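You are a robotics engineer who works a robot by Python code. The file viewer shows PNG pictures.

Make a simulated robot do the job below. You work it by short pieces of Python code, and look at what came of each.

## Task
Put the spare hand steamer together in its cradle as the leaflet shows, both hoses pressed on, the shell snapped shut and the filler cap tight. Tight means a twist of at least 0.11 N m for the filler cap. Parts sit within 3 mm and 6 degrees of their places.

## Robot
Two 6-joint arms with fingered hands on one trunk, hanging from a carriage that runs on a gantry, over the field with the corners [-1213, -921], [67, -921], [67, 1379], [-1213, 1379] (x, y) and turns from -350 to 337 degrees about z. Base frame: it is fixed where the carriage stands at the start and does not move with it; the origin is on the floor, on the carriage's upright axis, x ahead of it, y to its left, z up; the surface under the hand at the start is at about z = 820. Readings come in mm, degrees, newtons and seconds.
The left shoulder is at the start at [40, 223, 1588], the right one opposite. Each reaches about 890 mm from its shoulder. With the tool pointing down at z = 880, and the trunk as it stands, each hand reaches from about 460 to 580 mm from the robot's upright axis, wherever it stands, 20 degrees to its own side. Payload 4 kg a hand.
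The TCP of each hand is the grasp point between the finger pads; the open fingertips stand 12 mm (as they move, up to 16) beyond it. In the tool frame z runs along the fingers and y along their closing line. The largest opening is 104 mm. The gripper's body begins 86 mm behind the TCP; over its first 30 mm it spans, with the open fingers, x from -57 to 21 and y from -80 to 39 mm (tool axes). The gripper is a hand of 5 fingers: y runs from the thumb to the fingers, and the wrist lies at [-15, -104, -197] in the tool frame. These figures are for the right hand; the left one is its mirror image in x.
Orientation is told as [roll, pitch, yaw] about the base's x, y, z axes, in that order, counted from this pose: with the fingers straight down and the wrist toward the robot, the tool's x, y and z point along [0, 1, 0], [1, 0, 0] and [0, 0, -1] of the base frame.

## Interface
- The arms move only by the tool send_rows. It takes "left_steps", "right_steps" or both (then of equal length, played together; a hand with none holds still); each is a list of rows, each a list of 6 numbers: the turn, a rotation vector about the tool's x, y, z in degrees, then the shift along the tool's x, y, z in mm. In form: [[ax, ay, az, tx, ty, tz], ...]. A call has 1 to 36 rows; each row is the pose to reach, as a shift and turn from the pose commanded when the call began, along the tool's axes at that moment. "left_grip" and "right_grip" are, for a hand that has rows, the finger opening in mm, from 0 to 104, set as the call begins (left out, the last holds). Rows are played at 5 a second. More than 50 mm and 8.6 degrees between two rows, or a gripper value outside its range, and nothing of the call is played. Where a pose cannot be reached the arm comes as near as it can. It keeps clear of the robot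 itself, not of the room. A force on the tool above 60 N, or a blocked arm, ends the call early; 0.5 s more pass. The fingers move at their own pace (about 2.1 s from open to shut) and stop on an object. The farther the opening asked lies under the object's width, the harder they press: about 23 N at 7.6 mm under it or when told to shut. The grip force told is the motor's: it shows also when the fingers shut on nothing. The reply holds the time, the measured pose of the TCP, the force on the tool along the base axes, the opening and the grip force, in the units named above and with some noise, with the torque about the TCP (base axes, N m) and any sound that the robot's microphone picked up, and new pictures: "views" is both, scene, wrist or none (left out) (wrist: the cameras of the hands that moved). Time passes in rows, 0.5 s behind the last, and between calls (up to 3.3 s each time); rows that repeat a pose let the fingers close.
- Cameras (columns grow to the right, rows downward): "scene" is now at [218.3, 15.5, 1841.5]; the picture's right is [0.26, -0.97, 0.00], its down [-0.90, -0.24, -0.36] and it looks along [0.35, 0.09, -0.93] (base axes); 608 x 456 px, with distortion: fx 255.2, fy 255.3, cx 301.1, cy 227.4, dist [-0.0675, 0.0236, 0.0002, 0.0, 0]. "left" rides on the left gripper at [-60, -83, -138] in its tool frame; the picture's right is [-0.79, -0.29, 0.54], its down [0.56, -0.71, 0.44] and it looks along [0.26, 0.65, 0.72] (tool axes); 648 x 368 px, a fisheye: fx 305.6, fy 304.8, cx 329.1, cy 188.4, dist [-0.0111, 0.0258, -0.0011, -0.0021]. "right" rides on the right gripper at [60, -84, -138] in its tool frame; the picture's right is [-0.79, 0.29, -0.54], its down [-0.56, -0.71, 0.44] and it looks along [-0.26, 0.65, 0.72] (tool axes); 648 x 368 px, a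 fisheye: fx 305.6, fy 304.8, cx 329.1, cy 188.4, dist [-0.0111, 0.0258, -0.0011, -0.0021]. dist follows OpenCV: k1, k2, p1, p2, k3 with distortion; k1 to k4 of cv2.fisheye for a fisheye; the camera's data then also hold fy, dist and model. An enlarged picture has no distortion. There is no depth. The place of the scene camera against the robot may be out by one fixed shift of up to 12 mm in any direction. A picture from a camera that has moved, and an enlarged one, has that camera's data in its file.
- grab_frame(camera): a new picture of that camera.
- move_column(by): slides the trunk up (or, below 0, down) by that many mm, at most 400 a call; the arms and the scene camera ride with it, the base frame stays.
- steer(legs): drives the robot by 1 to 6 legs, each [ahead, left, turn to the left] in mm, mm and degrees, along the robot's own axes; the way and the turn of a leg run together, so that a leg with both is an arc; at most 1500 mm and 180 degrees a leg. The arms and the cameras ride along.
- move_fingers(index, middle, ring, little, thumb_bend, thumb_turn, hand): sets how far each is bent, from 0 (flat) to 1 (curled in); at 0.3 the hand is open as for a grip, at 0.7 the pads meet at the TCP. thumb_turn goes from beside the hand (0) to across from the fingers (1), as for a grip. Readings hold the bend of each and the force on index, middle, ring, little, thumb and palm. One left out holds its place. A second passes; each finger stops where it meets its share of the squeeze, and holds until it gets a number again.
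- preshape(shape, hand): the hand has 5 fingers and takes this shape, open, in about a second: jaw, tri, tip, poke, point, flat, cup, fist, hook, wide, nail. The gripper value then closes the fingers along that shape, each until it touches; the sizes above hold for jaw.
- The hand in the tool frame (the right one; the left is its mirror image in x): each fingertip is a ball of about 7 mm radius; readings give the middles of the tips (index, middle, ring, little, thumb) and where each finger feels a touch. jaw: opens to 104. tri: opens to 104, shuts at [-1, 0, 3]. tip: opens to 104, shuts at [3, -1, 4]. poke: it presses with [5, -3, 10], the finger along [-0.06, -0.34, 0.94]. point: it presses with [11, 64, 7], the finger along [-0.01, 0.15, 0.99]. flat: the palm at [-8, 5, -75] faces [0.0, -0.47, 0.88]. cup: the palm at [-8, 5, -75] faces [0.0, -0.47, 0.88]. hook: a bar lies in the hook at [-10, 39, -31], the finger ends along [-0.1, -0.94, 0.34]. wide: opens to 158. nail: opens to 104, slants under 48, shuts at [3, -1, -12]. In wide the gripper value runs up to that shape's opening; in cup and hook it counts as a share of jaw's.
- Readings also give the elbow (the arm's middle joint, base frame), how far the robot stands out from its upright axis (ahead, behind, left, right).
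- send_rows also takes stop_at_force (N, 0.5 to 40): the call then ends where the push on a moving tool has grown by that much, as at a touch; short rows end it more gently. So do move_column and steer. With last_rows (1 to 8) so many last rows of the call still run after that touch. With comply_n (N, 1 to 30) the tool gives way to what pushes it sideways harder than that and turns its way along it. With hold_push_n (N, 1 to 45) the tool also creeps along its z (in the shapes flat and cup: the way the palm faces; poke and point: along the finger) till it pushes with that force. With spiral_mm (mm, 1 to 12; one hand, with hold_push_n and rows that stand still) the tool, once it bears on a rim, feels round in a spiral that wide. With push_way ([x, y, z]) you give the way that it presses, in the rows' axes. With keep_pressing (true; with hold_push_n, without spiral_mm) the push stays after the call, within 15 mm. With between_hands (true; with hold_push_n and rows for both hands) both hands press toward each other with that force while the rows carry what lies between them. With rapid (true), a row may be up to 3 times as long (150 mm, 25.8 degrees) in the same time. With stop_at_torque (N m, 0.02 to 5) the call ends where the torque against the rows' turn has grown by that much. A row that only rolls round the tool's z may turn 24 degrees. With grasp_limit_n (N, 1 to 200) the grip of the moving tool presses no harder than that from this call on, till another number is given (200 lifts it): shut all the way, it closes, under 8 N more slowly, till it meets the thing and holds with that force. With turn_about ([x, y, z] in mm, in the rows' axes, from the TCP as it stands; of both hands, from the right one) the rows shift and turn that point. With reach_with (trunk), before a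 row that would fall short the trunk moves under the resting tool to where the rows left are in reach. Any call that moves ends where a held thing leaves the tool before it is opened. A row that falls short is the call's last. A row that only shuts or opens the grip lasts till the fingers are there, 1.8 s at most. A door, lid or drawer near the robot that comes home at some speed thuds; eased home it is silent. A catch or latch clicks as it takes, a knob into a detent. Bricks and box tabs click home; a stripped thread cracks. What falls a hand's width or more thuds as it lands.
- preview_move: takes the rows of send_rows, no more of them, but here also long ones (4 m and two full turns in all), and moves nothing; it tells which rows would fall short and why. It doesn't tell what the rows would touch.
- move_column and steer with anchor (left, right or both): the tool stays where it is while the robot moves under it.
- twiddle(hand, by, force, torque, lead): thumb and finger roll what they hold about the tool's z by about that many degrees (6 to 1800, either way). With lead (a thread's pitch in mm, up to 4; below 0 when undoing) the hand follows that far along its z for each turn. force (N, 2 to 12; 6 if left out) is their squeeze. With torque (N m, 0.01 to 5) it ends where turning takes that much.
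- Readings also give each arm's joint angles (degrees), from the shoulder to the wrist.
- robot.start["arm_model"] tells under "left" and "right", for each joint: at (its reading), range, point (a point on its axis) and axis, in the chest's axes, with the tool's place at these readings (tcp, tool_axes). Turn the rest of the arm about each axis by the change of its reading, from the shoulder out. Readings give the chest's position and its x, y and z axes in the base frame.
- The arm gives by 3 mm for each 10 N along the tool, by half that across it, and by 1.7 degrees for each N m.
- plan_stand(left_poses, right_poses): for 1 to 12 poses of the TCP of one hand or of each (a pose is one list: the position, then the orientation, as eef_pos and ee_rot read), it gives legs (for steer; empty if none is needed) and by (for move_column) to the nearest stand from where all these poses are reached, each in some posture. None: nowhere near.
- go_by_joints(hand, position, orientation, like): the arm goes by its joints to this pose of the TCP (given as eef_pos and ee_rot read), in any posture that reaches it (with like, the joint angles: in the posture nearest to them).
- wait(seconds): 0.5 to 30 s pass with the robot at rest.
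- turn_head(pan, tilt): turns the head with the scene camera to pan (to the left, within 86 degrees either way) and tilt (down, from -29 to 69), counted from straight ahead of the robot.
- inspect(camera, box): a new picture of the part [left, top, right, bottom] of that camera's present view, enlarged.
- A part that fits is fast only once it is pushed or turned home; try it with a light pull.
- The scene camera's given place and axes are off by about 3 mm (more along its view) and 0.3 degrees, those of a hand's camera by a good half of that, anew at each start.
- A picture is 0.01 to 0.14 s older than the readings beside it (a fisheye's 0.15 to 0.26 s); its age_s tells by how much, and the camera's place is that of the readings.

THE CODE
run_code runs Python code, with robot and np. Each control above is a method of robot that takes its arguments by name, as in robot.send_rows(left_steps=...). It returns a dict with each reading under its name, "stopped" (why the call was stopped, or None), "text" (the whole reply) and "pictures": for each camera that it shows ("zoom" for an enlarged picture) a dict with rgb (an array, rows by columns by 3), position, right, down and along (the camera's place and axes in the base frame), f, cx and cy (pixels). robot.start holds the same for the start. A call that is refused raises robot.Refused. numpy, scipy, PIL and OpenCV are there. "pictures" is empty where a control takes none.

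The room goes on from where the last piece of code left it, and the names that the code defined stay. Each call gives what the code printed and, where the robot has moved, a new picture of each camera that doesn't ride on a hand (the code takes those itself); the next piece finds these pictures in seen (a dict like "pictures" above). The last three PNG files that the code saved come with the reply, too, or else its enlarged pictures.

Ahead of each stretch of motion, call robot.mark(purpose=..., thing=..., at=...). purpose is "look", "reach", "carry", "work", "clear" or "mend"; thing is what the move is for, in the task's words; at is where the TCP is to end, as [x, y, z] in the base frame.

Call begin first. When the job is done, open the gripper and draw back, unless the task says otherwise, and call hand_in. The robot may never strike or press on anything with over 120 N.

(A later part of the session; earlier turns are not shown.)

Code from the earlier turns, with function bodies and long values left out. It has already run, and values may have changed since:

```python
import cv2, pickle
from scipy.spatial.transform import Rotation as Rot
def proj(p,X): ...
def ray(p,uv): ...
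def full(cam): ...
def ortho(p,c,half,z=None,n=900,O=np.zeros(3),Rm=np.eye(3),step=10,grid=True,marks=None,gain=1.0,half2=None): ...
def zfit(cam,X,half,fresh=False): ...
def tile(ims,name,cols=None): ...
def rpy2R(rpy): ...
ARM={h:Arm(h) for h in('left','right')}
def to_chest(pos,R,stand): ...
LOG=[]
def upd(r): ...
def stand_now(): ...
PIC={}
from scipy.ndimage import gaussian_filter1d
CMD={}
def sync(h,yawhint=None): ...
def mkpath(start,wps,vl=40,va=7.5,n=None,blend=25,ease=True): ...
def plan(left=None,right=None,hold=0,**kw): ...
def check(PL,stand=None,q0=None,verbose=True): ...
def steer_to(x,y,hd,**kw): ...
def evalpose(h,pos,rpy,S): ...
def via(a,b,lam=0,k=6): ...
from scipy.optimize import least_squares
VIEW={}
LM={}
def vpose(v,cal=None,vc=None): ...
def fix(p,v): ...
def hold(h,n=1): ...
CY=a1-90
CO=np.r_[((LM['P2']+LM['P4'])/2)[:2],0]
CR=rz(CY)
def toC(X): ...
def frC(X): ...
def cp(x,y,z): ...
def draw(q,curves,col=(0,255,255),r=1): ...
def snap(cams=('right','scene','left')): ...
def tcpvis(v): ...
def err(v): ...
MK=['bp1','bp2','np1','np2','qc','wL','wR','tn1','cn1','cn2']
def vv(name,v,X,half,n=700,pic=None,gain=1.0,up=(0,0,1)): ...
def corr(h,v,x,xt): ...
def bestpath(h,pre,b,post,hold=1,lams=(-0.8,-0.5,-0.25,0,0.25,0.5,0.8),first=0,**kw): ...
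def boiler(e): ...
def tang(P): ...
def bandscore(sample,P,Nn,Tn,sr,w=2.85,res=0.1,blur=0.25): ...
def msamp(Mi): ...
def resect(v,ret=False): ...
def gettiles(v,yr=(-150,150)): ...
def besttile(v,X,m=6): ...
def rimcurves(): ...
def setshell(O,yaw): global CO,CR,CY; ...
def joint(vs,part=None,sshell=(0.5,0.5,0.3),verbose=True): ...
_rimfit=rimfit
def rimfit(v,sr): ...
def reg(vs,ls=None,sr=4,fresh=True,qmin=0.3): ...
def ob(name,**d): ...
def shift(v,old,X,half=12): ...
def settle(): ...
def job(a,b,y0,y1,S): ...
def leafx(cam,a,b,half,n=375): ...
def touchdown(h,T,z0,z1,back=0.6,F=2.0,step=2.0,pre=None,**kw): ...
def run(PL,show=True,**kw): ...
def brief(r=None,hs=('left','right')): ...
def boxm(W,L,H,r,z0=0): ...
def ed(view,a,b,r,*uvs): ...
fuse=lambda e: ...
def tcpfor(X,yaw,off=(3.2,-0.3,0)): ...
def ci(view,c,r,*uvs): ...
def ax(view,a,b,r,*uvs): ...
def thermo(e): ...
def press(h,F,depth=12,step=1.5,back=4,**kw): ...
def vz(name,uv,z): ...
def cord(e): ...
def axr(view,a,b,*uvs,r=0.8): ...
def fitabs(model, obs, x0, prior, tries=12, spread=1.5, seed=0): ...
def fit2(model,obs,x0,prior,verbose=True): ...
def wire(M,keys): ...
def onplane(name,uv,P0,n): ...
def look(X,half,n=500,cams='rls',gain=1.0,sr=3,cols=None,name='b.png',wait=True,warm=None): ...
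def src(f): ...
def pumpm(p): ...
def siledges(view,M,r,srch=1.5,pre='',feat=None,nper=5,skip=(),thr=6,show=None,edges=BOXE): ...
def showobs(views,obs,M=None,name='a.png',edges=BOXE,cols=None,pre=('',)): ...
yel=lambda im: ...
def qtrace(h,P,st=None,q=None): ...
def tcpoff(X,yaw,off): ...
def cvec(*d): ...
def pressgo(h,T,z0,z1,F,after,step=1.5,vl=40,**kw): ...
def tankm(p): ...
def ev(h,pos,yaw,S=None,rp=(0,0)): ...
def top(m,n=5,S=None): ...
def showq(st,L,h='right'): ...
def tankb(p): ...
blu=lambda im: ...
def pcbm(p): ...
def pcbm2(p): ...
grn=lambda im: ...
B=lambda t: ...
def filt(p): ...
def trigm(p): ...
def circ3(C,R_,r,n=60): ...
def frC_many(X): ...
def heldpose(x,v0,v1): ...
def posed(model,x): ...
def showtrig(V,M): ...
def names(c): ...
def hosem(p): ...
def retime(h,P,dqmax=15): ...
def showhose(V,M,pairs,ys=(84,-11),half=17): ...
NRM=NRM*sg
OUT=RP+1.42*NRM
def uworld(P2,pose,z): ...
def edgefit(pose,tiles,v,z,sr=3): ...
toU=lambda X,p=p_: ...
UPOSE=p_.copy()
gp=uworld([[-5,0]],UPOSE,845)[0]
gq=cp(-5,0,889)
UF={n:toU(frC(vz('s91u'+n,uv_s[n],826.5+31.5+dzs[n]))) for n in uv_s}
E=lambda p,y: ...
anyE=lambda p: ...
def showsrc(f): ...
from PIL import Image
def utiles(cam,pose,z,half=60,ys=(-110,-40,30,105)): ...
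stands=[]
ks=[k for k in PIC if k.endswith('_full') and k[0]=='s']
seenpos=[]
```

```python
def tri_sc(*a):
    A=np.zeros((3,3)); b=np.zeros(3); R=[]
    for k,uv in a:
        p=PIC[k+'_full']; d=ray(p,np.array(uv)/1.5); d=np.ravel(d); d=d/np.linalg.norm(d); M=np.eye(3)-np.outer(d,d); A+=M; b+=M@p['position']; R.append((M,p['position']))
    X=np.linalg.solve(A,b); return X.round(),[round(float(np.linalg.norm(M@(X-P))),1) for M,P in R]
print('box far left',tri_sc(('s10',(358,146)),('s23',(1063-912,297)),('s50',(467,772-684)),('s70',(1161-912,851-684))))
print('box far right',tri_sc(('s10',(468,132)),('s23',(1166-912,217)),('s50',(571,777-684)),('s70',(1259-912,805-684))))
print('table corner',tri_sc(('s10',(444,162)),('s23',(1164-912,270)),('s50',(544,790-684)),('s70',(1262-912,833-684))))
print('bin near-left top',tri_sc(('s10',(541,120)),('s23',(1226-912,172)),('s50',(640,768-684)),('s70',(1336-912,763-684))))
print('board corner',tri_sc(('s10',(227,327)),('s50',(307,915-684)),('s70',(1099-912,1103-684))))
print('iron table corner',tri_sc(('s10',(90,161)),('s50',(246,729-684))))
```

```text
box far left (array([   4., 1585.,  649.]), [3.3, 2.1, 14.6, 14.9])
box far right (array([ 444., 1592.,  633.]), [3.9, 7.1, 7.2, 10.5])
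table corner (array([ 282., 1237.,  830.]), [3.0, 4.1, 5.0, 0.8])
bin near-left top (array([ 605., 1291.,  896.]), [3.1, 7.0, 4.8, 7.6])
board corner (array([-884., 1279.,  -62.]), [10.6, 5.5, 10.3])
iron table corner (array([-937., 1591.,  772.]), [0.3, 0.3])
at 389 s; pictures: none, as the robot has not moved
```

```python
UPOSE=np.array([569.3,577.3,-180.9])
GS=np.array([-5.7,-3.0])   # grip point in shell frame
gp=uworld(GS[None],UPOSE,845)[0]; gq=cp(GS[0],GS[1],888.5)
print(gp,gq)
def pathmargin(st,h,P):
    S=np.array([st],float); m,Q=evalpose(h,P[0][:3],tuple(P[0][3:]),S); q=Q[0]; a=ARM[h]; mm=np.full(6,999.); dq=0; em=0; QQ=[]
    for w in P:
        p,R=to_chest(w[:3],rpy2R(w[3:]),st); q2,e=a.ik(p,R,q); dq=max(dq,np.abs(q2-q).max()); q=q2; mm=np.minimum(mm,a.margin(q)); em=max(em,e); QQ.append(q)
    return mm.round(0),round(dq),round(em,1),np.array(QQ)
print(stand_now())
A0=np.r_[gp,0,0,-0.9]; B0=np.r_[gq,0,0,CY+180]
for st in [(-150,450,50,1411),(-120,450,50,1411),(-120,420,50,1411),(-100,430,50,1450),(-150,420,45,1411),(-150,450,42,1411)]:
    for lam in(-0.4,0,0.4):
        up=np.r_[0,0,105,0,0,0]
        P=mkpath(A0,[A0+up*0.5]+via(A0+up,B0+[0,0,62,0,0,0],lam)+[B0])
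        print(st,lam,len(P),pathmargin(np.array(st,float),'right',P)[:3])
showq((-150,450,50,1411),[('pick',gp,-0.9),('place',gq,CY+180)]+[('head',cp(0,110,905),y) for y in(161,120,70)]+[('tail',cp(-5,-75,905),y) for y in(161,120,70)]+[('gc',[615,320,828],y) for y in(120,70,20)])
```

```text
[575.05 580.21 845.  ] (np.float64(437.7513399605499), np.float64(223.17189960464862), np.float64(888.5))
[-240.3  129.4   37.  1411.3]
(-150, 450, 50, 1411) -0.4 27 (array([  0.,  36.,  36., 125., -82.,  88.]), 50, np.float64(274.8))
(-150, 450, 50, 1411) 0 27 (array([36., 36., 36., 41., 21., 37.]), 16, np.float64(0.0))
(-150, 450, 50, 1411) 0.4 27 (array([40., 36., 36., 50., 23., 37.]), 10, np.float64(0.0))
(-120, 450, 50, 1411) -0.4 27 (array([  0.,  33.,  34., 128., -81.,  56.]), 72, np.float64(260.8))
(-120, 450, 50, 1411) 0 27 (array([10., 33., 38., 18.,  6., 29.]), 27, np.float64(0.9))
(-120, 450, 50, 1411) 0.4 27 (array([21., 33., 44., 33., 32., 38.]), 13, np.float64(0.0))
(-120, 420, 50, 1411) -0.4 27 (array([  0.,  30.,  34., 126., -77.,  77.]), 53, np.float64(255.2))
(-120, 420, 50, 1411) 0 27 (array([27., 30., 38., 38., 20., 45.]), 15, np.float64(0.0))
(-120, 420, 50, 1411) 0.4 27 (array([33., 30., 38., 45., 29., 45.]), 10, np.float64(0.0))
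(-100, 430, 50, 1450) -0.4 27 (array([  0.,  27.,  34.,  96., -70., 109.]), 27, np.float64(299.2))
(-100, 430, 50, 1450) 0 27 (array([31., 27., 34., 47., 22., 42.]), 14, np.float64(0.0))
(-100, 430, 50, 1450) 0.4 27 (array([35., 27., 34., 54., 29., 42.]), 9, np.float64(0.0))
(-150, 420, 45, 1411) -0.4 27 (array([42., 29., 21., 53., 12., 41.]), 16, np.float64(0.0))
(-150, 420, 45, 1411) 0 27 (array([60., 29., 21., 66., 12., 41.]), 13, np.float64(0.0))
(-150, 420, 45, 1411) 0.4 27 (array([62., 29., 21., 72., 12., 41.]), 10, np.float64(0.0))
(-150, 450, 42, 1411) -0.4 27 (array([47., 28., 23., 58.,  8., 37.]), 15, np.float64(0.0))
(-150, 450, 42, 1411) 0 27 (array([65., 28., 23., 70.,  8., 37.]), 12, np.float64(0.0))
(-150, 450, 42, 1411) 0.4 27 (array([67., 28., 23., 76.,  8., 37.]), 10, np.float64(0.0))
(-150, 450, 50, 1411)
  pick       -0.9 [32.] [37.] [ 23.  13.  52. -19. -52.  57.]
  place      161.27706353134636 [23.] [31.] [ -15.   62.   71.   95.  -92. -135.]
  head       161 [9.] [9.] [   9.   49.   65.   78. -106. -127.]
  head       120 [44.] [44.] [-12.  62.  76. 105. -71. -96.]
  head       70 [-5.] [-99.] [-47.  82.  97. 113. -10. -46.]
  tail       161 [28.] [-99.] [ -35.   74.   73.  114.  -80. -144.]
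  tail       120 [9.] [-99.] [ -54.   83.   68.  155.  -59. -135.]
  tail       70 [-99.] [-99.] [-51.  72.  90.  48.  23.   7.]
  gc         120 [-99.] [-99.] [  28.   42.   32.   74. -103. -122.]
  gc         70 [-99.] [26.] [  43.   45.    2.   82.  -59. -102.]
  gc         20 [16.] [20.] [ -2.  42.  61.  36. -31.  17.]
at 389 s; pictures: none, as the robot has not moved
```

```python
import time,itertools
def seqm(st,seq,h='right',q=None):
    st=np.array(st,float); a=ARM[h]; out=[]
    if q is None:
        m,Q=evalpose(h,seq[0][0][:3],tuple(seq[0][0][3:]),st[None]); q=Q[0]
    for P in seq:
        mm=999
        for w in P:
            p,R=to_chest(w[:3],rpy2R(w[3:]),st); q2,e=a.ik(p,R,q); d=np.abs(q2-q).max(); q=q2; mm=min(mm,a.margin(q).min()-e-max(d-22,0))
        out.append(round(mm))
    return out,q
up=np.r_[0,0,105,0,0,0]
P1_=mkpath(A0,[A0+up*0.5]+via(A0+up,B0+[0,0,62,0,0,0],0.3)+[B0],ease=False)
def lin(a,b,n=6): return np.linspace(a,b,n+1)[1:]
PEG=np.array(cp(-8.6,96.1,910)); t0=time.time(); res=[]
for st in itertools.product([-180,-150,-120,-90],[390,420,450,480],[40,45,50,55],[1411]):
    o,q=seqm(st,[P1_])
    if o[0]<15: continue
    T=np.r_[cp(-5,-70,925),0,0,161]; o2,q=seqm(st,[lin(B0,T,3)],q=q)
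    best=None
    for yh in(140,120):
        H=np.r_[cp(5,110,925),0,0,yh]; o3,q3=seqm(st,[lin(T,H)],q=q)
        for yg in(110,80,50,20):
            G=np.r_[615,320,832,0,0,yg]; o4,q4=seqm(st,[np.r_[lin(H,G+[0,0,80,0,0,0],10),[G]]],q=q3)
            o5,_=seqm(st,[lin(G+[0,0,80,0,0,0],np.r_[PEG,0,0,max(yg,100)],8)],q=q4)
            s=min(o3[0],o4[0],o5[0])
            if best is None or s>best[0]: best=(s,yh,yg,o3,o4,o5)
    res.append((min(o[0],o2[0],best[0]),st,o,o2,best))
res.sort(key=lambda r:-r[0])
for r in res[:12]: print(r)
print(time.time()-t0)
```

```text
(21, (-150, 420, 50, 1411), [21], [26], (22, 140, 50, [23], [25], [22]))
(21, (-120, 480, 45, 1411), [21], [25], (23, 140, 50, [23], [24], [23]))
(19, (-150, 390, 50, 1411), [19], [24], (26, 120, 50, [35], [26], [26]))
(19, (-120, 450, 45, 1411), [19], [24], (26, 120, 50, [36], [26], [26]))
(19, (-90, 420, 45, 1411), [19], [19], (28, 120, 80, [28], [31], [29]))
(18, (-150, 450, 50, 1411), [23], [23], (18, 140, 50, [24], [22], [18]))
(18, (-90, 390, 45, 1411), [18], [26], (32, 120, 80, [35], [32], [36]))
(17, (-120, 420, 45, 1411), [17], [22], (27, 120, 50, [33], [27], [30]))
(17, (-90, 480, 40, 1411), [17], [21], (28, 120, 50, [33], [28], [29]))
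(15, (-180, 390, 55, 1411), [22], [27], (15, 140, 50, [23], [15], [15]))
(15, (-180, 450, 50, 1411), [15], [18], (15, 140, 20, [17], [16], [15]))
(15, (-150, 480, 50, 1411), [24], [21], (15, 140, 50, [26], [20], [15]))
39.43866467475891
at 389 s; pictures: none, as the robot has not moved
```

```python
print(seqm((-130,430,48,1411),[P1_]))
robot.mark(purpose='reach',thing='upper shell',at=[float(x) for x in gp])
r=steer_to(-130,430,48)
upd(robot.preshape(shape='tri',hand='right')); sync('right'); sync('left'); brief()
A1=A0+[0,0,45,0,0,0]
PL=bestpath('right',[],A1+[0,0,25,0,0,0],[A1],hold=1)
```

```text
([22], array([ -14.17,   59.37,   78.16,   92.48,  -92.57, -128.81]))
t 391.1 stopped:  | base [-128.0, 427.4, 47.9] z 1411.6
  left [178.2, 897.0, 974.3] [-27.9, 3.8, 0.0] F [0.2, 0.0, 0.1] open 71.8 grip 0.1 m-c [0. 0. 0.]
  right [540.7, 698.7, 993.4] [-0.1, 0.1, 58.5] F [0.5, 0.5, -1.1] open 21.8 grip 0.0 m-c [0. 0. 0.]
t 392.0 stopped:  | base [-127.8, 427.9, 47.9] z 1411.6
  left [178.2, 897.4, 974.3] [-27.9, 3.8, 0.0] F [-0.5, 0.8, 0.4] open 71.8 grip 0.1 m-c [0. 0. 0.]
  right [540.8, 699.1, 993.2] [-0.1, 0.1, 58.5] F [1.1, 1.1, -0.2] open 95.5 grip 0.0 m-c [0. 0. 0.]
lam 0 right rows 12 margins [ 89.  30.  42. 143.  45. 118.] err 0.0 maxdq 8 qend [ 23.   8.  62. -21. -61.  54.] elbow [ 208.  395. 1110.] wrist [ 470.  567. 1087.]
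at 392 s; pictures: scene
```

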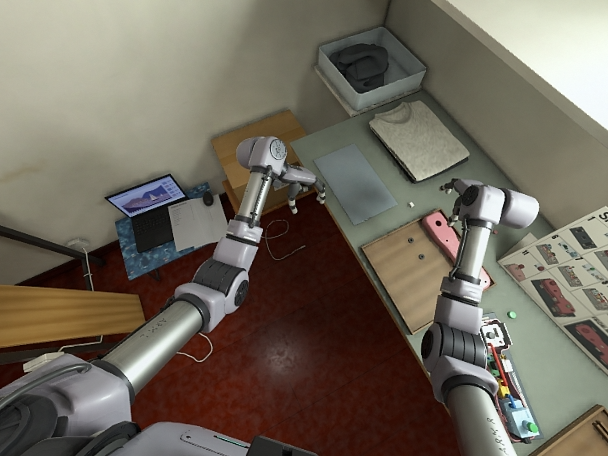

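```python
r=run(PL,right_grip=76)
settle(); k=snap(); print(k)
for v in ['r%d'%k,'s%d'%k,'l%d'%k]:
    T=utiles(VIEW[v][0],UPOSE,835)
    try:
        p,res,I,Yp=edgefit(UPOSE,T,v,826.5,sr=4); print(v,p.round(2),len(res),np.median(np.abs(res)).round(2))
    except Exception as e: print(v,e)
print(tcpvis('r%d'%k)[0],err('r%d'%k))
ims=[]
for c in 'rsl':
    v=c+str(k); q=vv(v+'v',v,gp+[0,0,10],150,n=660); ims.append(draw(q,[uworld(OUT,UPOSE,826.5),uworld(np.array([u[:2] for u in UF.values()]),UPOSE,858)]))
tile(ims,'b.png')
```

```text
t 394.8 stopped:  | base [-127.8, 427.9, 47.9] z 1411.6
  right [574.8, 580.1, 889.2] [0.3, 0.1, -0.9] F [0.4, 1.0, -1.0] open 76.3 grip 0.1 m-c [-0.2 -0.1 -0.8]
snap 94
94
r94 [ 567.46  578.26 -181.27] 128 0.1
s94 [ 567.15  577.68 -180.82] 119 0.18
l94 [ 568.83  575.82 -180.97] 288 0.39
[574.41 583.03 890.61] [-0.64  2.82  0.61]
at 395 s; pictures: scene, b.png
```

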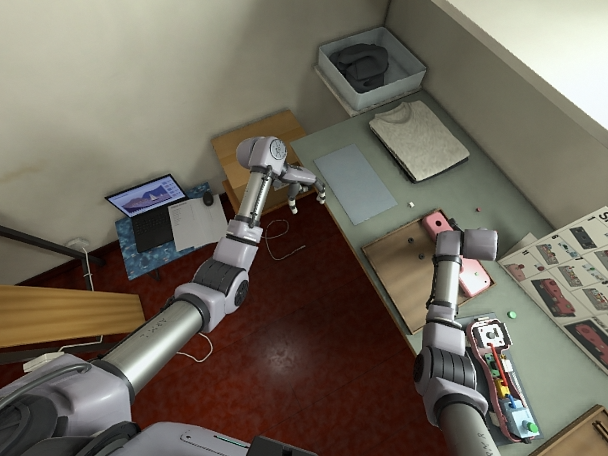

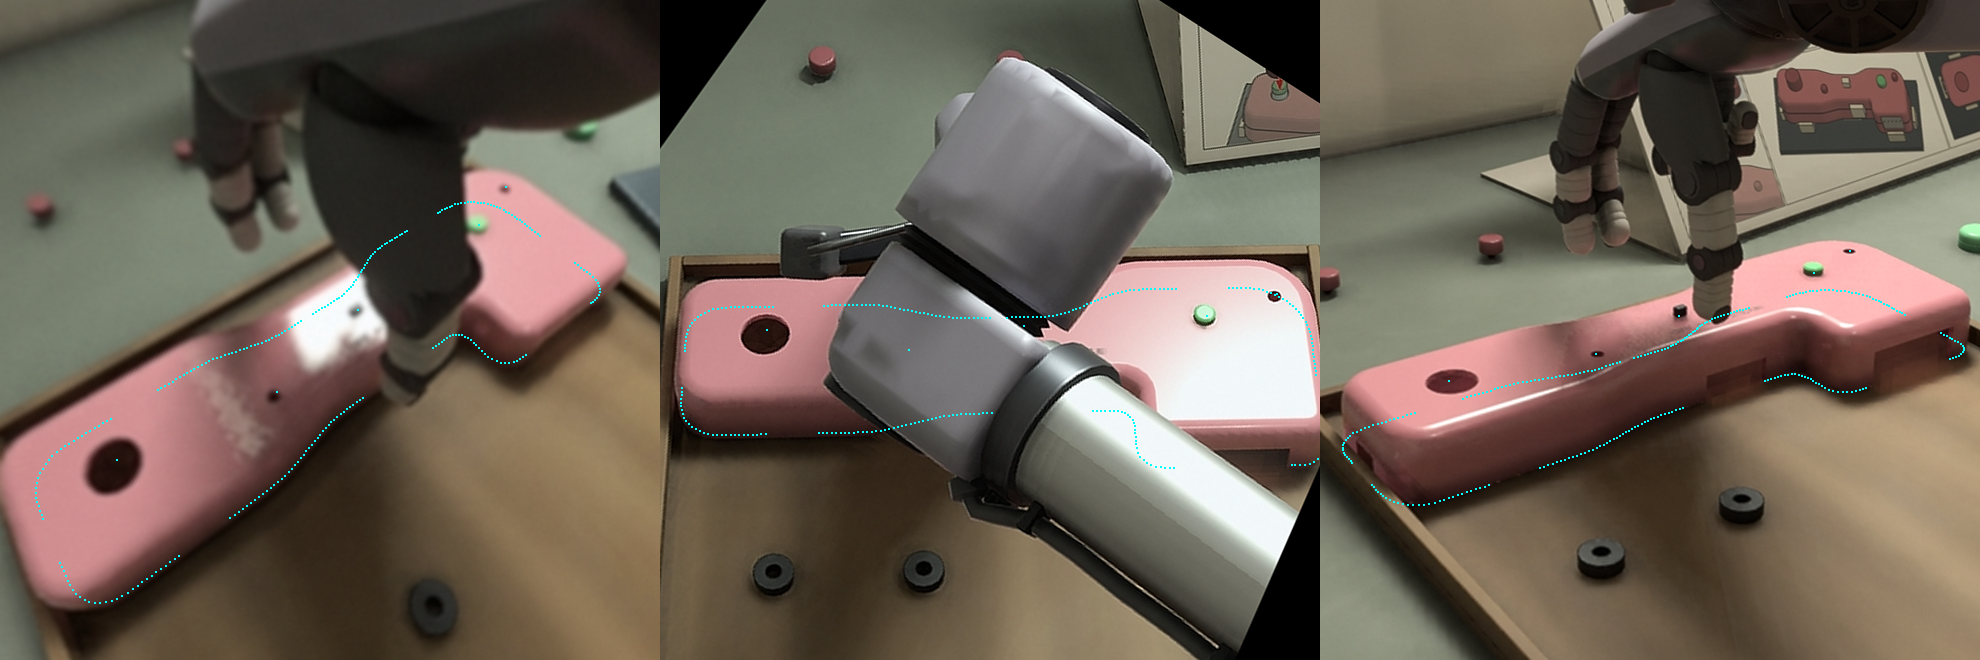

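```python
G=np.r_[CMD['right'][:2]+[-0.5,-1.7],845,0,0,-1.1]
robot.mark(purpose='reach',thing='upper shell',at=[float(x) for x in G[:3]])
r=run(plan(right=[G+[0,0,28,0,0,0],G],vl=14),right_grip=72,stop_at_force=8)
if not r['stopped']:
    r=run(hold('right',1),right_grip=30,grasp_limit_n=25)
    print([l for l in r['text'].split('\n') if l.startswith('right_f') or 'touch' in l])
settle(); k=snap(); v='r%d'%k
T=utiles('right',UPOSE,835); p,res,I,Yp=edgefit(UPOSE,T,v,826.5,sr=4); print(v,p.round(2),len(res),np.median(np.abs(res)).round(2)); print(tcpvis(v)[0],err(v)); brief()
ims=[]
for c in 'rsl':
    v=c+str(k); q=vv(v+'v',v,gp+[0,0,0],150 if c!='l' else 70,n=660); ims.append(q)
tile(ims,'b.png')
```

```text
t 397.9 stopped:  | base [-127.8, 427.9, 47.9] z 1411.6
  right [573.8, 579.3, 844.2] [0.3, 0.1, -0.8] F [-0.1, 0.5, 1.1] open 73.0 grip 0.1 m-c [-0.7  0.8 -0.8]
t 399.4 stopped:  | base [-127.8, 427.9, 47.9] z 1411.6
  right [573.9, 579.0, 844.0] [0.2, 0.1, -0.8] F [0.3, -0.7, -0.4] open 44.4 grip 23.7 m-c [-0.6  0.5 -1. ]
  + right_mean force [-0.18, 0.18, -0.06]
  + right_touch [[8.4, 26.0, 4.0], [-9.7, 26.0, 4.2], None, None, [-0.6, -29.2, 3.0]]
['right_finger forces: [11.3, 11.7, 0.0, 0.0, 23.0, 0.1]', 'right_fingertips: [[8.2, 29.8, 4.3], [-10.3, 30.1, 3.5], [-26.3, -6.8, -60.9], [-42.0, -10.2, -65.4], [0.2, -32.0, 3.5]]', 'right_touch: [[8.4, 26.0, 4.0], [-9.7, 26.0, 4.2], -, -, [-0.6, -29.2, 3.0]]']
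snap 95
r95 [ 565.71  577.21 -181.  ] 130 0.08
[573.59 580.66 845.59] [-0.96  2.15  0.59]
t 399.9 stopped:  | base [-127.8, 427.9, 47.9] z 1411.6
  left [178.1, 897.3, 974.2] [-27.9, 3.8, 0.0] F [-0.1, 0.4, 0.4] open 71.8 grip 0.1 m-c [-0.1 -0.1 -0.1]
  right [573.9, 579.0, 844.0] [0.2, 0.1, -0.8] F [0.0, 0.6, -0.2] open 43.6 grip 22.8 m-c [-0.6  0.5 -1. ]
  + left_mean force [0.16, -0.09, -0.42]
  + right_mean force [0.34, 0.37, -0.24]
  + right_touch [[7.9, 26.0, 4.0], [-10.3, 25.7, 4.3], None, None, [0.7, -28.8, 3.2]]
at 400 s; pictures: scene, b.png
```

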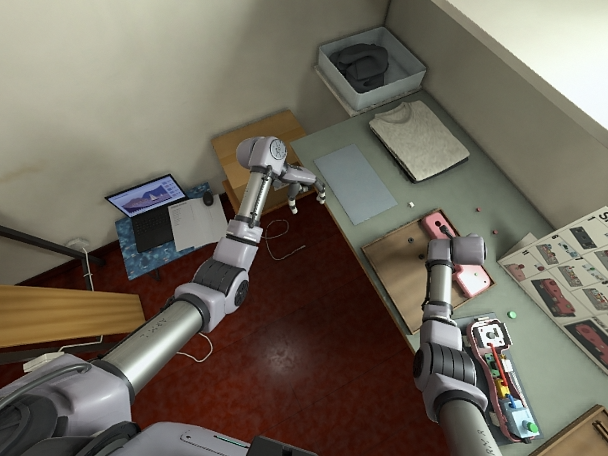

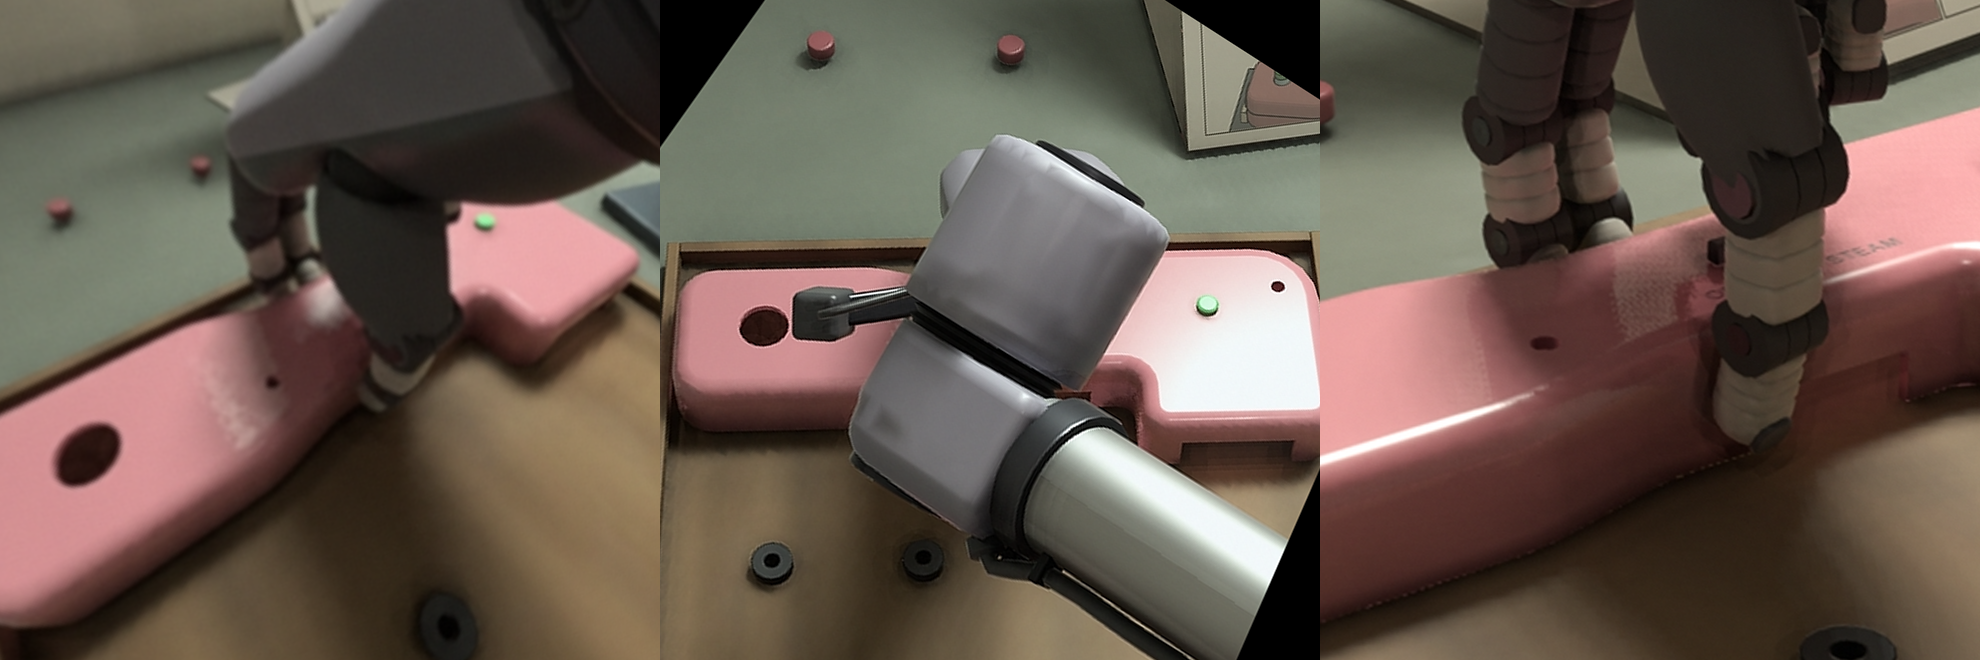

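```python
T=utiles('right',UPOSE,835); p,res,I,Yp=edgefit(np.array([565.7,577.2,-181]),T,'r95',828,sr=3); print(p)
XH=np.r_[toC([p[0],p[1],828]),0,0,p[2]-CY]
Bh=corr('right','r95',XH,np.array([0,0,924,0,0,0.])); Bh[:3]+=np.r_[err('r95')[:2],0]*0.5; print(Bh)
A=CMD['right'].copy()
robot.mark(purpose='carry',thing='upper shell',at=[float(gq[0]),float(gq[1]),888.0])
PL=plan(right=[A+[0,0,45,0,0,0]]+via(A+[0,0,105,0,0,0],Bh+[0,0,14,0,0,0],0.3)+[Bh],vl=32,va=7.2)
P=PL['right']; P=np.r_[[A+[0,0,3,0,0,0]],[A+[0,0,9,0,0,0]],P[P[:,2]>A[2]+15]]; PL={'right':P}
check(PL); print(P.round(0))
```

```text
[ 565.13  578.1  -181.06]
[435.75 223.23 941.     0.     0.   161.24]
right rows 27 margins [39. 30. 32. 53. 31. 46.] err 0.0 maxdq 9 qend [ -25.   74.   88.  108.  -84. -126.] elbow [ 299.   77. 1311.] wrist [ 539.  204. 1138.]
[[575. 579. 848.   0.   0.  -1.]
 [575. 579. 854.   0.   0.  -1.]
 [574. 578. 878.   0.   0.  -1.]
 [571. 571. 901.   0.   0.   5.]
 [568. 561. 914.   0.   0.  12.]
 [564. 552. 926.   0.   0.  19.]
 [560. 542. 939.   0.   0.  26.]
 [557. 533. 949.   0.   0.  34.]
 [552. 521. 951.   0.   0.  41.]
 [548. 510. 951.   0.   0.  48.]
 [543. 498. 951.   0.   0.  55.]
 [539. 486. 951.   0.   0.  62.]
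 [533. 473. 951.   0.   0.  69.]
 [528. 459. 952.   0.   0.  76.]
 [522. 445. 952.   0.   0.  84.]
 [517. 430. 952.   0.   0.  91.]
 [510. 414. 952.   0.   0.  98.]
 [503. 397. 953.   0.   0. 105.]
 [497. 379. 953.   0.   0. 112.]
 [490. 361. 953.   0.   0. 119.]
 [481. 340. 953.   0.   0. 127.]
 [473. 319. 954.   0.   0. 134.]
 [465. 297. 954.   0.   0. 141.]
 [455. 272. 954.   0.   0. 148.]
 [444. 246. 955.   0.   0. 155.]
 [437. 228. 950.   0.   0. 160.]
 [436. 223. 941.   0.   0. 161.]]
at 400 s; pictures: 2180_zoom.png, 2181_zoom.png, 2182_zoom.png
```

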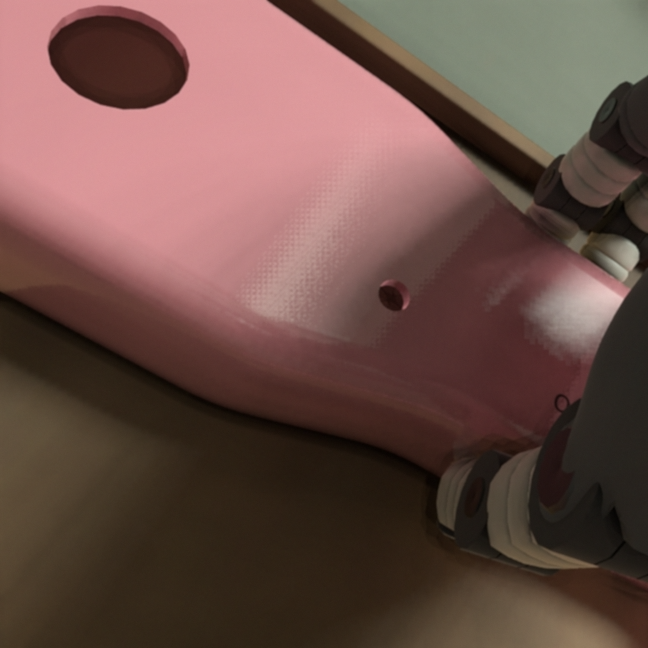

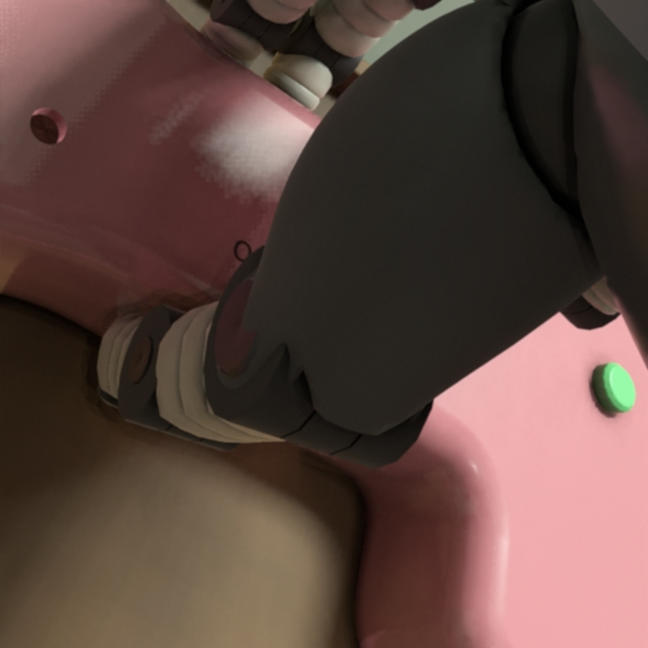

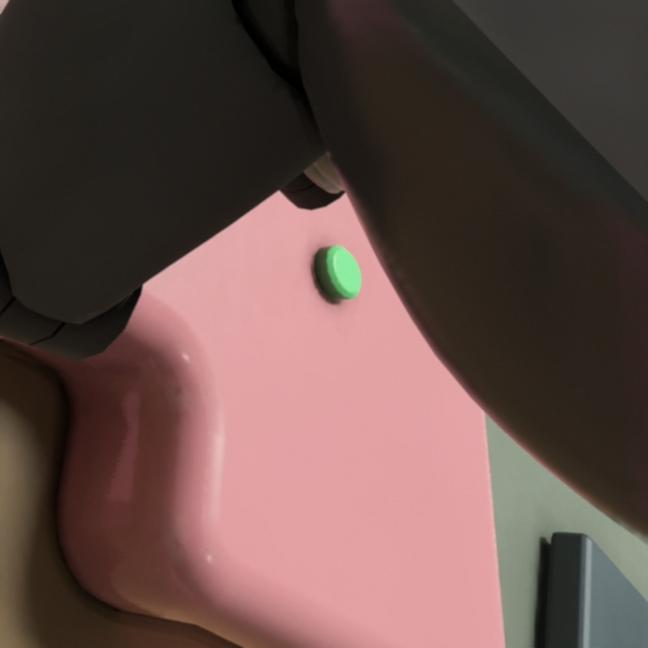

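```python
r=run(PL)
settle(); k=snap(); brief(); print(tcpvis('r%d'%k)[0],err('r%d'%k))
ims=[]
for c in 'rsl':
    v=c+str(k); q=vv(v+'v',v,frC([0,0,895]),170,n=660); ims.append(q)
tile(ims,'b.png')
```

```text
t 405.8 stopped:  | base [-127.9, 427.9, 47.9] z 1411.6
  right [433.6, 224.4, 940.0] [-0.2, 0.1, 161.1] F [-0.4, -0.6, -0.8] open 43.6 grip 23.1 m-c [-2.2  1.2 -1. ]
  + right_touch [[8.4, 26.0, 3.2], [-10.0, 26.6, 3.8], None, None, [-0.4, -29.7, 2.9]]
snap 96
t 406.3 stopped:  | base [-127.8, 427.9, 47.9] z 1411.6
  left [178.5, 898.5, 973.2] [-27.9, 3.8, 0.0] F [0.0, -0.6, -0.1] open 71.8 grip 0.0 m-c [ 0.3  1.1 -1.1]
  right [433.7, 224.2, 940.0] [-0.1, 0.1, 161.0] F [-0.3, 0.4, -1.6] open 43.6 grip 22.7 m-c [-2.1  1.  -1. ]
  + left_mean force [0.33, -0.19, 0.11]
  + right_mean force [-0.23, 0.36, -0.8]
  + right_touch [[7.3, 26.5, 3.8], [-9.7, 26.1, 3.8], None, None, [-0.3, -29.1, 2.7]]
[431.74 223.81 942.47] [-4.01  0.58  1.47]
at 406 s; pictures: scene, b.png
```

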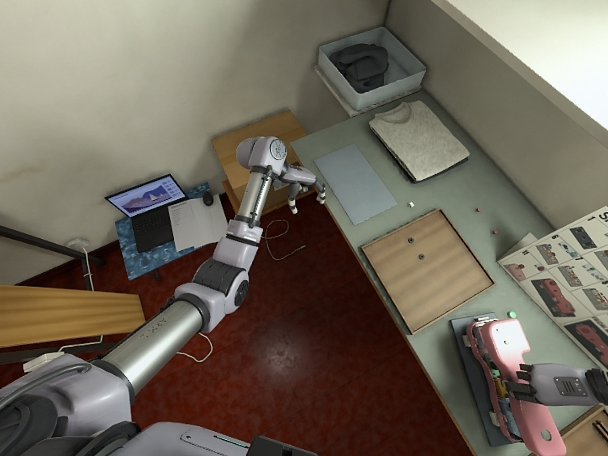

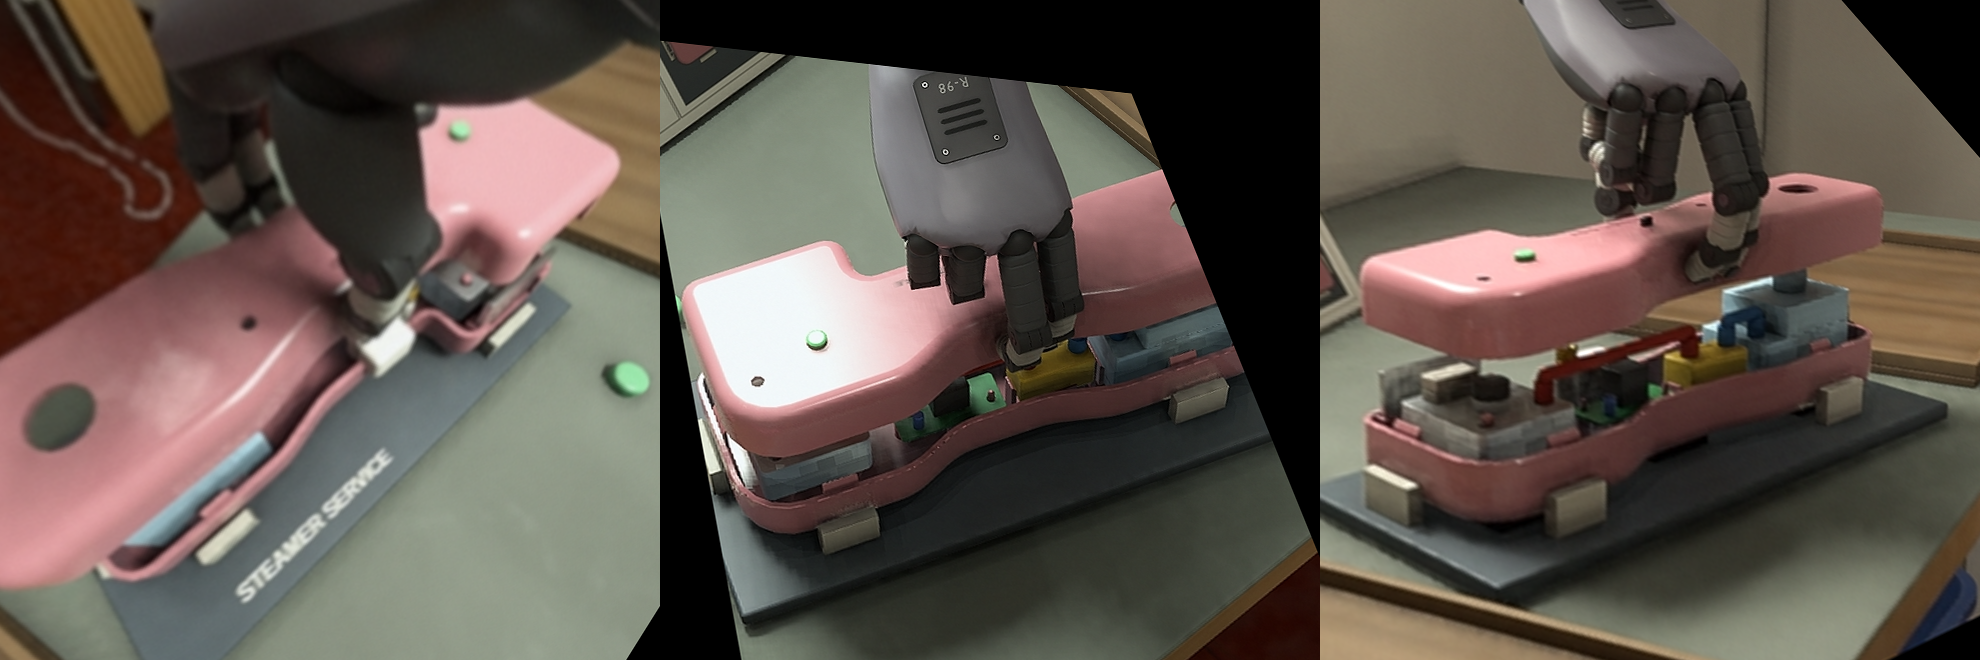

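```python
robot.mark(purpose='look',thing='upper shell',at=[float(x) for x in CMD['right'][:3]])
upd(robot.turn_head(pan=-42,tilt=62))
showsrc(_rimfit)
CO_B,CY_B=CO.copy(),CY
V=look([0,0,895],170,n=660,wait=False)
print(tcpvis(V[0])[0],err(V[0]))
```

```text
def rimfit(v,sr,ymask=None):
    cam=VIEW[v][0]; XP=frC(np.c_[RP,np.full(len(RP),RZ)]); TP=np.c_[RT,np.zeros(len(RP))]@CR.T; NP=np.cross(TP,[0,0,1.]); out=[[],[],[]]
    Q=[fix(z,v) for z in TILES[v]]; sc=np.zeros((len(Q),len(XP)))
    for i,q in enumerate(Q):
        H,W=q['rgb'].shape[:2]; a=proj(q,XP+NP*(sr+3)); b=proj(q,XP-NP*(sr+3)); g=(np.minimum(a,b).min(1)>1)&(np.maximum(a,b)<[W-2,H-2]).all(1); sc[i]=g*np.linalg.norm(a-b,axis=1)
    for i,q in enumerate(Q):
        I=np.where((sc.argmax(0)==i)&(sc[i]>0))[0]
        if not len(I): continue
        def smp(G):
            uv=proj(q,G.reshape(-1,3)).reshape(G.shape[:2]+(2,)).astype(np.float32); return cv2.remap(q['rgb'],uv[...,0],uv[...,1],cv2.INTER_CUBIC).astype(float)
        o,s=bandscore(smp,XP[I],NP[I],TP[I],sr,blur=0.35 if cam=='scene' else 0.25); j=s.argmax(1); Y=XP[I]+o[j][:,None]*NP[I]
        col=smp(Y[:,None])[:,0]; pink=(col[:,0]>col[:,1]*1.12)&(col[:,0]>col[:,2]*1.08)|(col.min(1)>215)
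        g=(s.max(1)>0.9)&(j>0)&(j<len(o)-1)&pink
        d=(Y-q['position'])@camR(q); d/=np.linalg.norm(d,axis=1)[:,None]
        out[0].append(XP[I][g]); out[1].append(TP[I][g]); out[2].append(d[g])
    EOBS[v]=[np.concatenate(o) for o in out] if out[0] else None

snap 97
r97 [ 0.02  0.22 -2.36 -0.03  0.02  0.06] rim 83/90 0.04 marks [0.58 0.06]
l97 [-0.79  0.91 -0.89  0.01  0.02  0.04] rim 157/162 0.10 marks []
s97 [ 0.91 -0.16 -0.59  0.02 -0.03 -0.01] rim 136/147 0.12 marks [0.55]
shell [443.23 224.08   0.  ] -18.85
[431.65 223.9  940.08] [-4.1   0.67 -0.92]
at 408 s; pictures: scene, b.png
```

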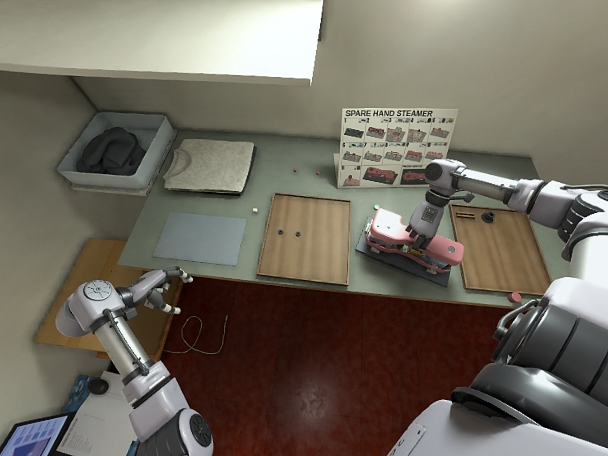

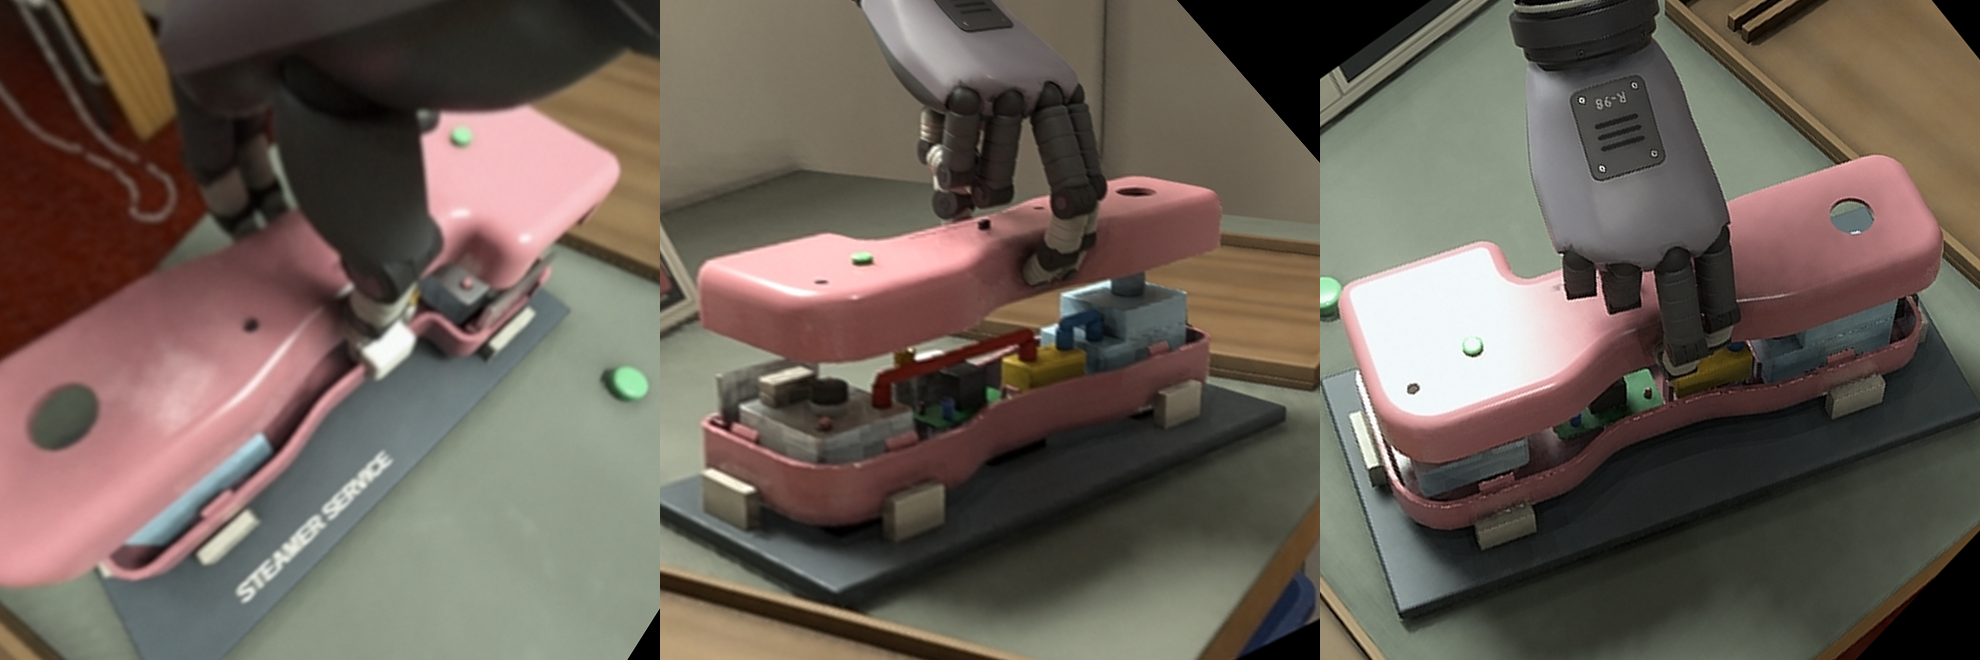

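```python
def Rx(x): return Rot.from_euler('xyz',x[3:6],degrees=True).as_matrix()
def upts(P,x): return frC_many(np.asarray(P,float)@Rx(x).T+x[:3])
OUT3=np.c_[OUT,np.zeros(len(OUT))]; NRM3=np.c_[NRM,np.zeros(len(OUT))]; TAN3=np.cross([0,0,1.],NRM3)
UT={}
def ugettiles(v,x):
    cam=VIEW[v][0]; p=full(cam); H,W=p['rgb'].shape[:2]; Z=[]
    for a,b in([(0,110),(-10,40),(-10,-35),(-5,-105)] if cam!='right' else [(35,110),(35,60),(20,0),(25,-50),(25,-110),(-5,-105)]):
        X=upts([[a,b,8]],x)[0]; u,w=proj(p,X)[0]
        if -25<u<W+25 and -25<w<H+25 and (X-p['position'])@p['along']>0:
            D=np.linalg.norm(X-p['position']); half=max(62 if cam!='right' else 42,(38 if cam=='scene' else 48)*D/p['f'])
            try: Z.append(zfit(cam,X,half))
            except Exception as ex: pass
    UT[v]=Z
def edgeobs(v,tiles,X,Tn,mask,sr,thr=6):
    """search across the projected curve for the strongest colour step; returns indices and ray directions (base)"""
    Q=[fix(z,v) for z in tiles]; C=Q[0]['position']; d=X-C; d/=np.linalg.norm(d,axis=1)[:,None]; n=np.cross(d,Tn); sn=np.linalg.norm(n,axis=1); n/=sn[:,None]
    s=np.arange(-sr-1,sr+1.01,0.1); best=np.zeros(len(X)); out={}
    for q in Q:
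        H,W=q['rgb'].shape[:2]; a=proj(q,X+n*(sr+1.5)); b=proj(q,X-n*(sr+1.5)); g=(np.minimum(a,b).min(1)>1)&(np.maximum(a,b)<[W-2,H-2]).all(1)&mask&(sn>0.25); sc=g*np.linalg.norm(a-b,axis=1)
        I=np.where(sc>best)[0]
        if not len(I): continue
        best[I]=sc[I]; pr=0
        for t in(-0.8,-0.4,0,0.4,0.8):
            G=X[I][:,None]+s[None,:,None]*n[I][:,None]+t*Tn[I][:,None]; uv=proj(q,G.reshape(-1,3)).reshape(len(I),len(s),2).astype(np.float32); pr=pr+cv2.remap(q['rgb'],uv[...,0],uv[...,1],cv2.INTER_CUBIC).astype(float)/5
        gr=np.linalg.norm(gaussian_filter1d(pr,2.5,axis=1,order=1),axis=2)*10; gr[:,:10]=0; gr[:,-10:]=0; j=gr.argmax(1)
        for ii,i in enumerate(I):
            out.pop(i,None)
            if 10<j[ii]<len(s)-11 and gr[ii,j[ii]]>thr: out[i]=X[i]+s[j[ii]]*n[i]
    I=np.array(sorted(out),int); Y=np.array([out[i] for i in I]).reshape(-1,3); return I,Y,C
def ufit(V,x,prior=(3,3,3,1.5,1.5,1.5),srs=(3,1.5,0.8),x0=None,excl=None,verbose=True):
    x0=x.copy() if x0 is None else x0
    for sr in srs:
        O=[]
        for v in V:
            X=upts(OUT3,x); R=CR@Rx(x); C=vpose(v)[0]; toc=C-X; toc[:,2]=0; toc/=np.linalg.norm(toc,axis=1)[:,None]; m=((NRM3@R.T)*toc).sum(1)>0.2
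            m&=~((np.abs(OUT[:,1]+3)<22)&(v[0]!='l'))
            if excl: m&=~excl(v)
            I,Y,C=edgeobs(v,UT[v],X,TAN3@R.T,m,sr); O.append((v,I,Y,C))
        def f(x,raw=False):
            out=[]
            for v,I,Y,C in O:
                n=np.cross(Y-C,TAN3[I]@(CR@Rx(x)).T); n/=np.linalg.norm(n,axis=1)[:,None]; out.append(((upts(OUT3[I],x)-C)*n).sum(1))
            if raw: return out
            q=np.concatenate(out)/(0.2*max(sr,1)); return np.r_[q/(1+q**2)**0.42*0.5,(x-x0)/np.array(prior)]
        s=least_squares(f,x); x=s.x
    if verbose:
        for (v,I,Y,C),r in zip(O,f(x,True)): print(v,'%d/%d med %.2f'%((np.abs(r)<.35).sum(),len(r),np.median(np.abs(r))))
        print('upper',x.round(2),'sd',np.sqrt(np.diag(np.linalg.inv(s.jac.T@s.jac))).round(2))
    return x,O
def ushow(V,x,O=None,c=(0,0,895),half=165,n=660,name='b.png',cols=None):
    ims=[]
    for i,v in enumerate(V):
        q=vv(v+'v',v,frC(c),half,n=n); th=np.linspace(0,2*np.pi,24)
        cur=[upts(OUT3,x)[::2],upts(np.c_[UF['big'][0]+11.15*np.cos(th),UF['big'][1]+11.15*np.sin(th),np.full(24,31.5)],x),upts([UF[k] for k in('h1','stem','peg','h2')],x)]
        im=draw(q,cur); ims.append(im)
    tile(ims,name,cols)
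xh=heldpose(XH,'r95',V[0]); xh[5]=(xh[5]+180)%360-180; print(xh)
for v in V: ugettiles(v,xh)
x,O=ufit(V,xh); ushow(V,x)
```

```text
[ -2.42  -0.71 922.49   0.33   0.14  -0.13]
r97 70/71 med 0.09
l97 120/136 med 0.09
s97 98/104 med 0.10
upper [ -3.24  -0.47 921.04  -0.73  -0.09   0.06] sd [0.07 0.11 0.07 0.03 0.13 0.04]
at 408 s; pictures: b.png
```

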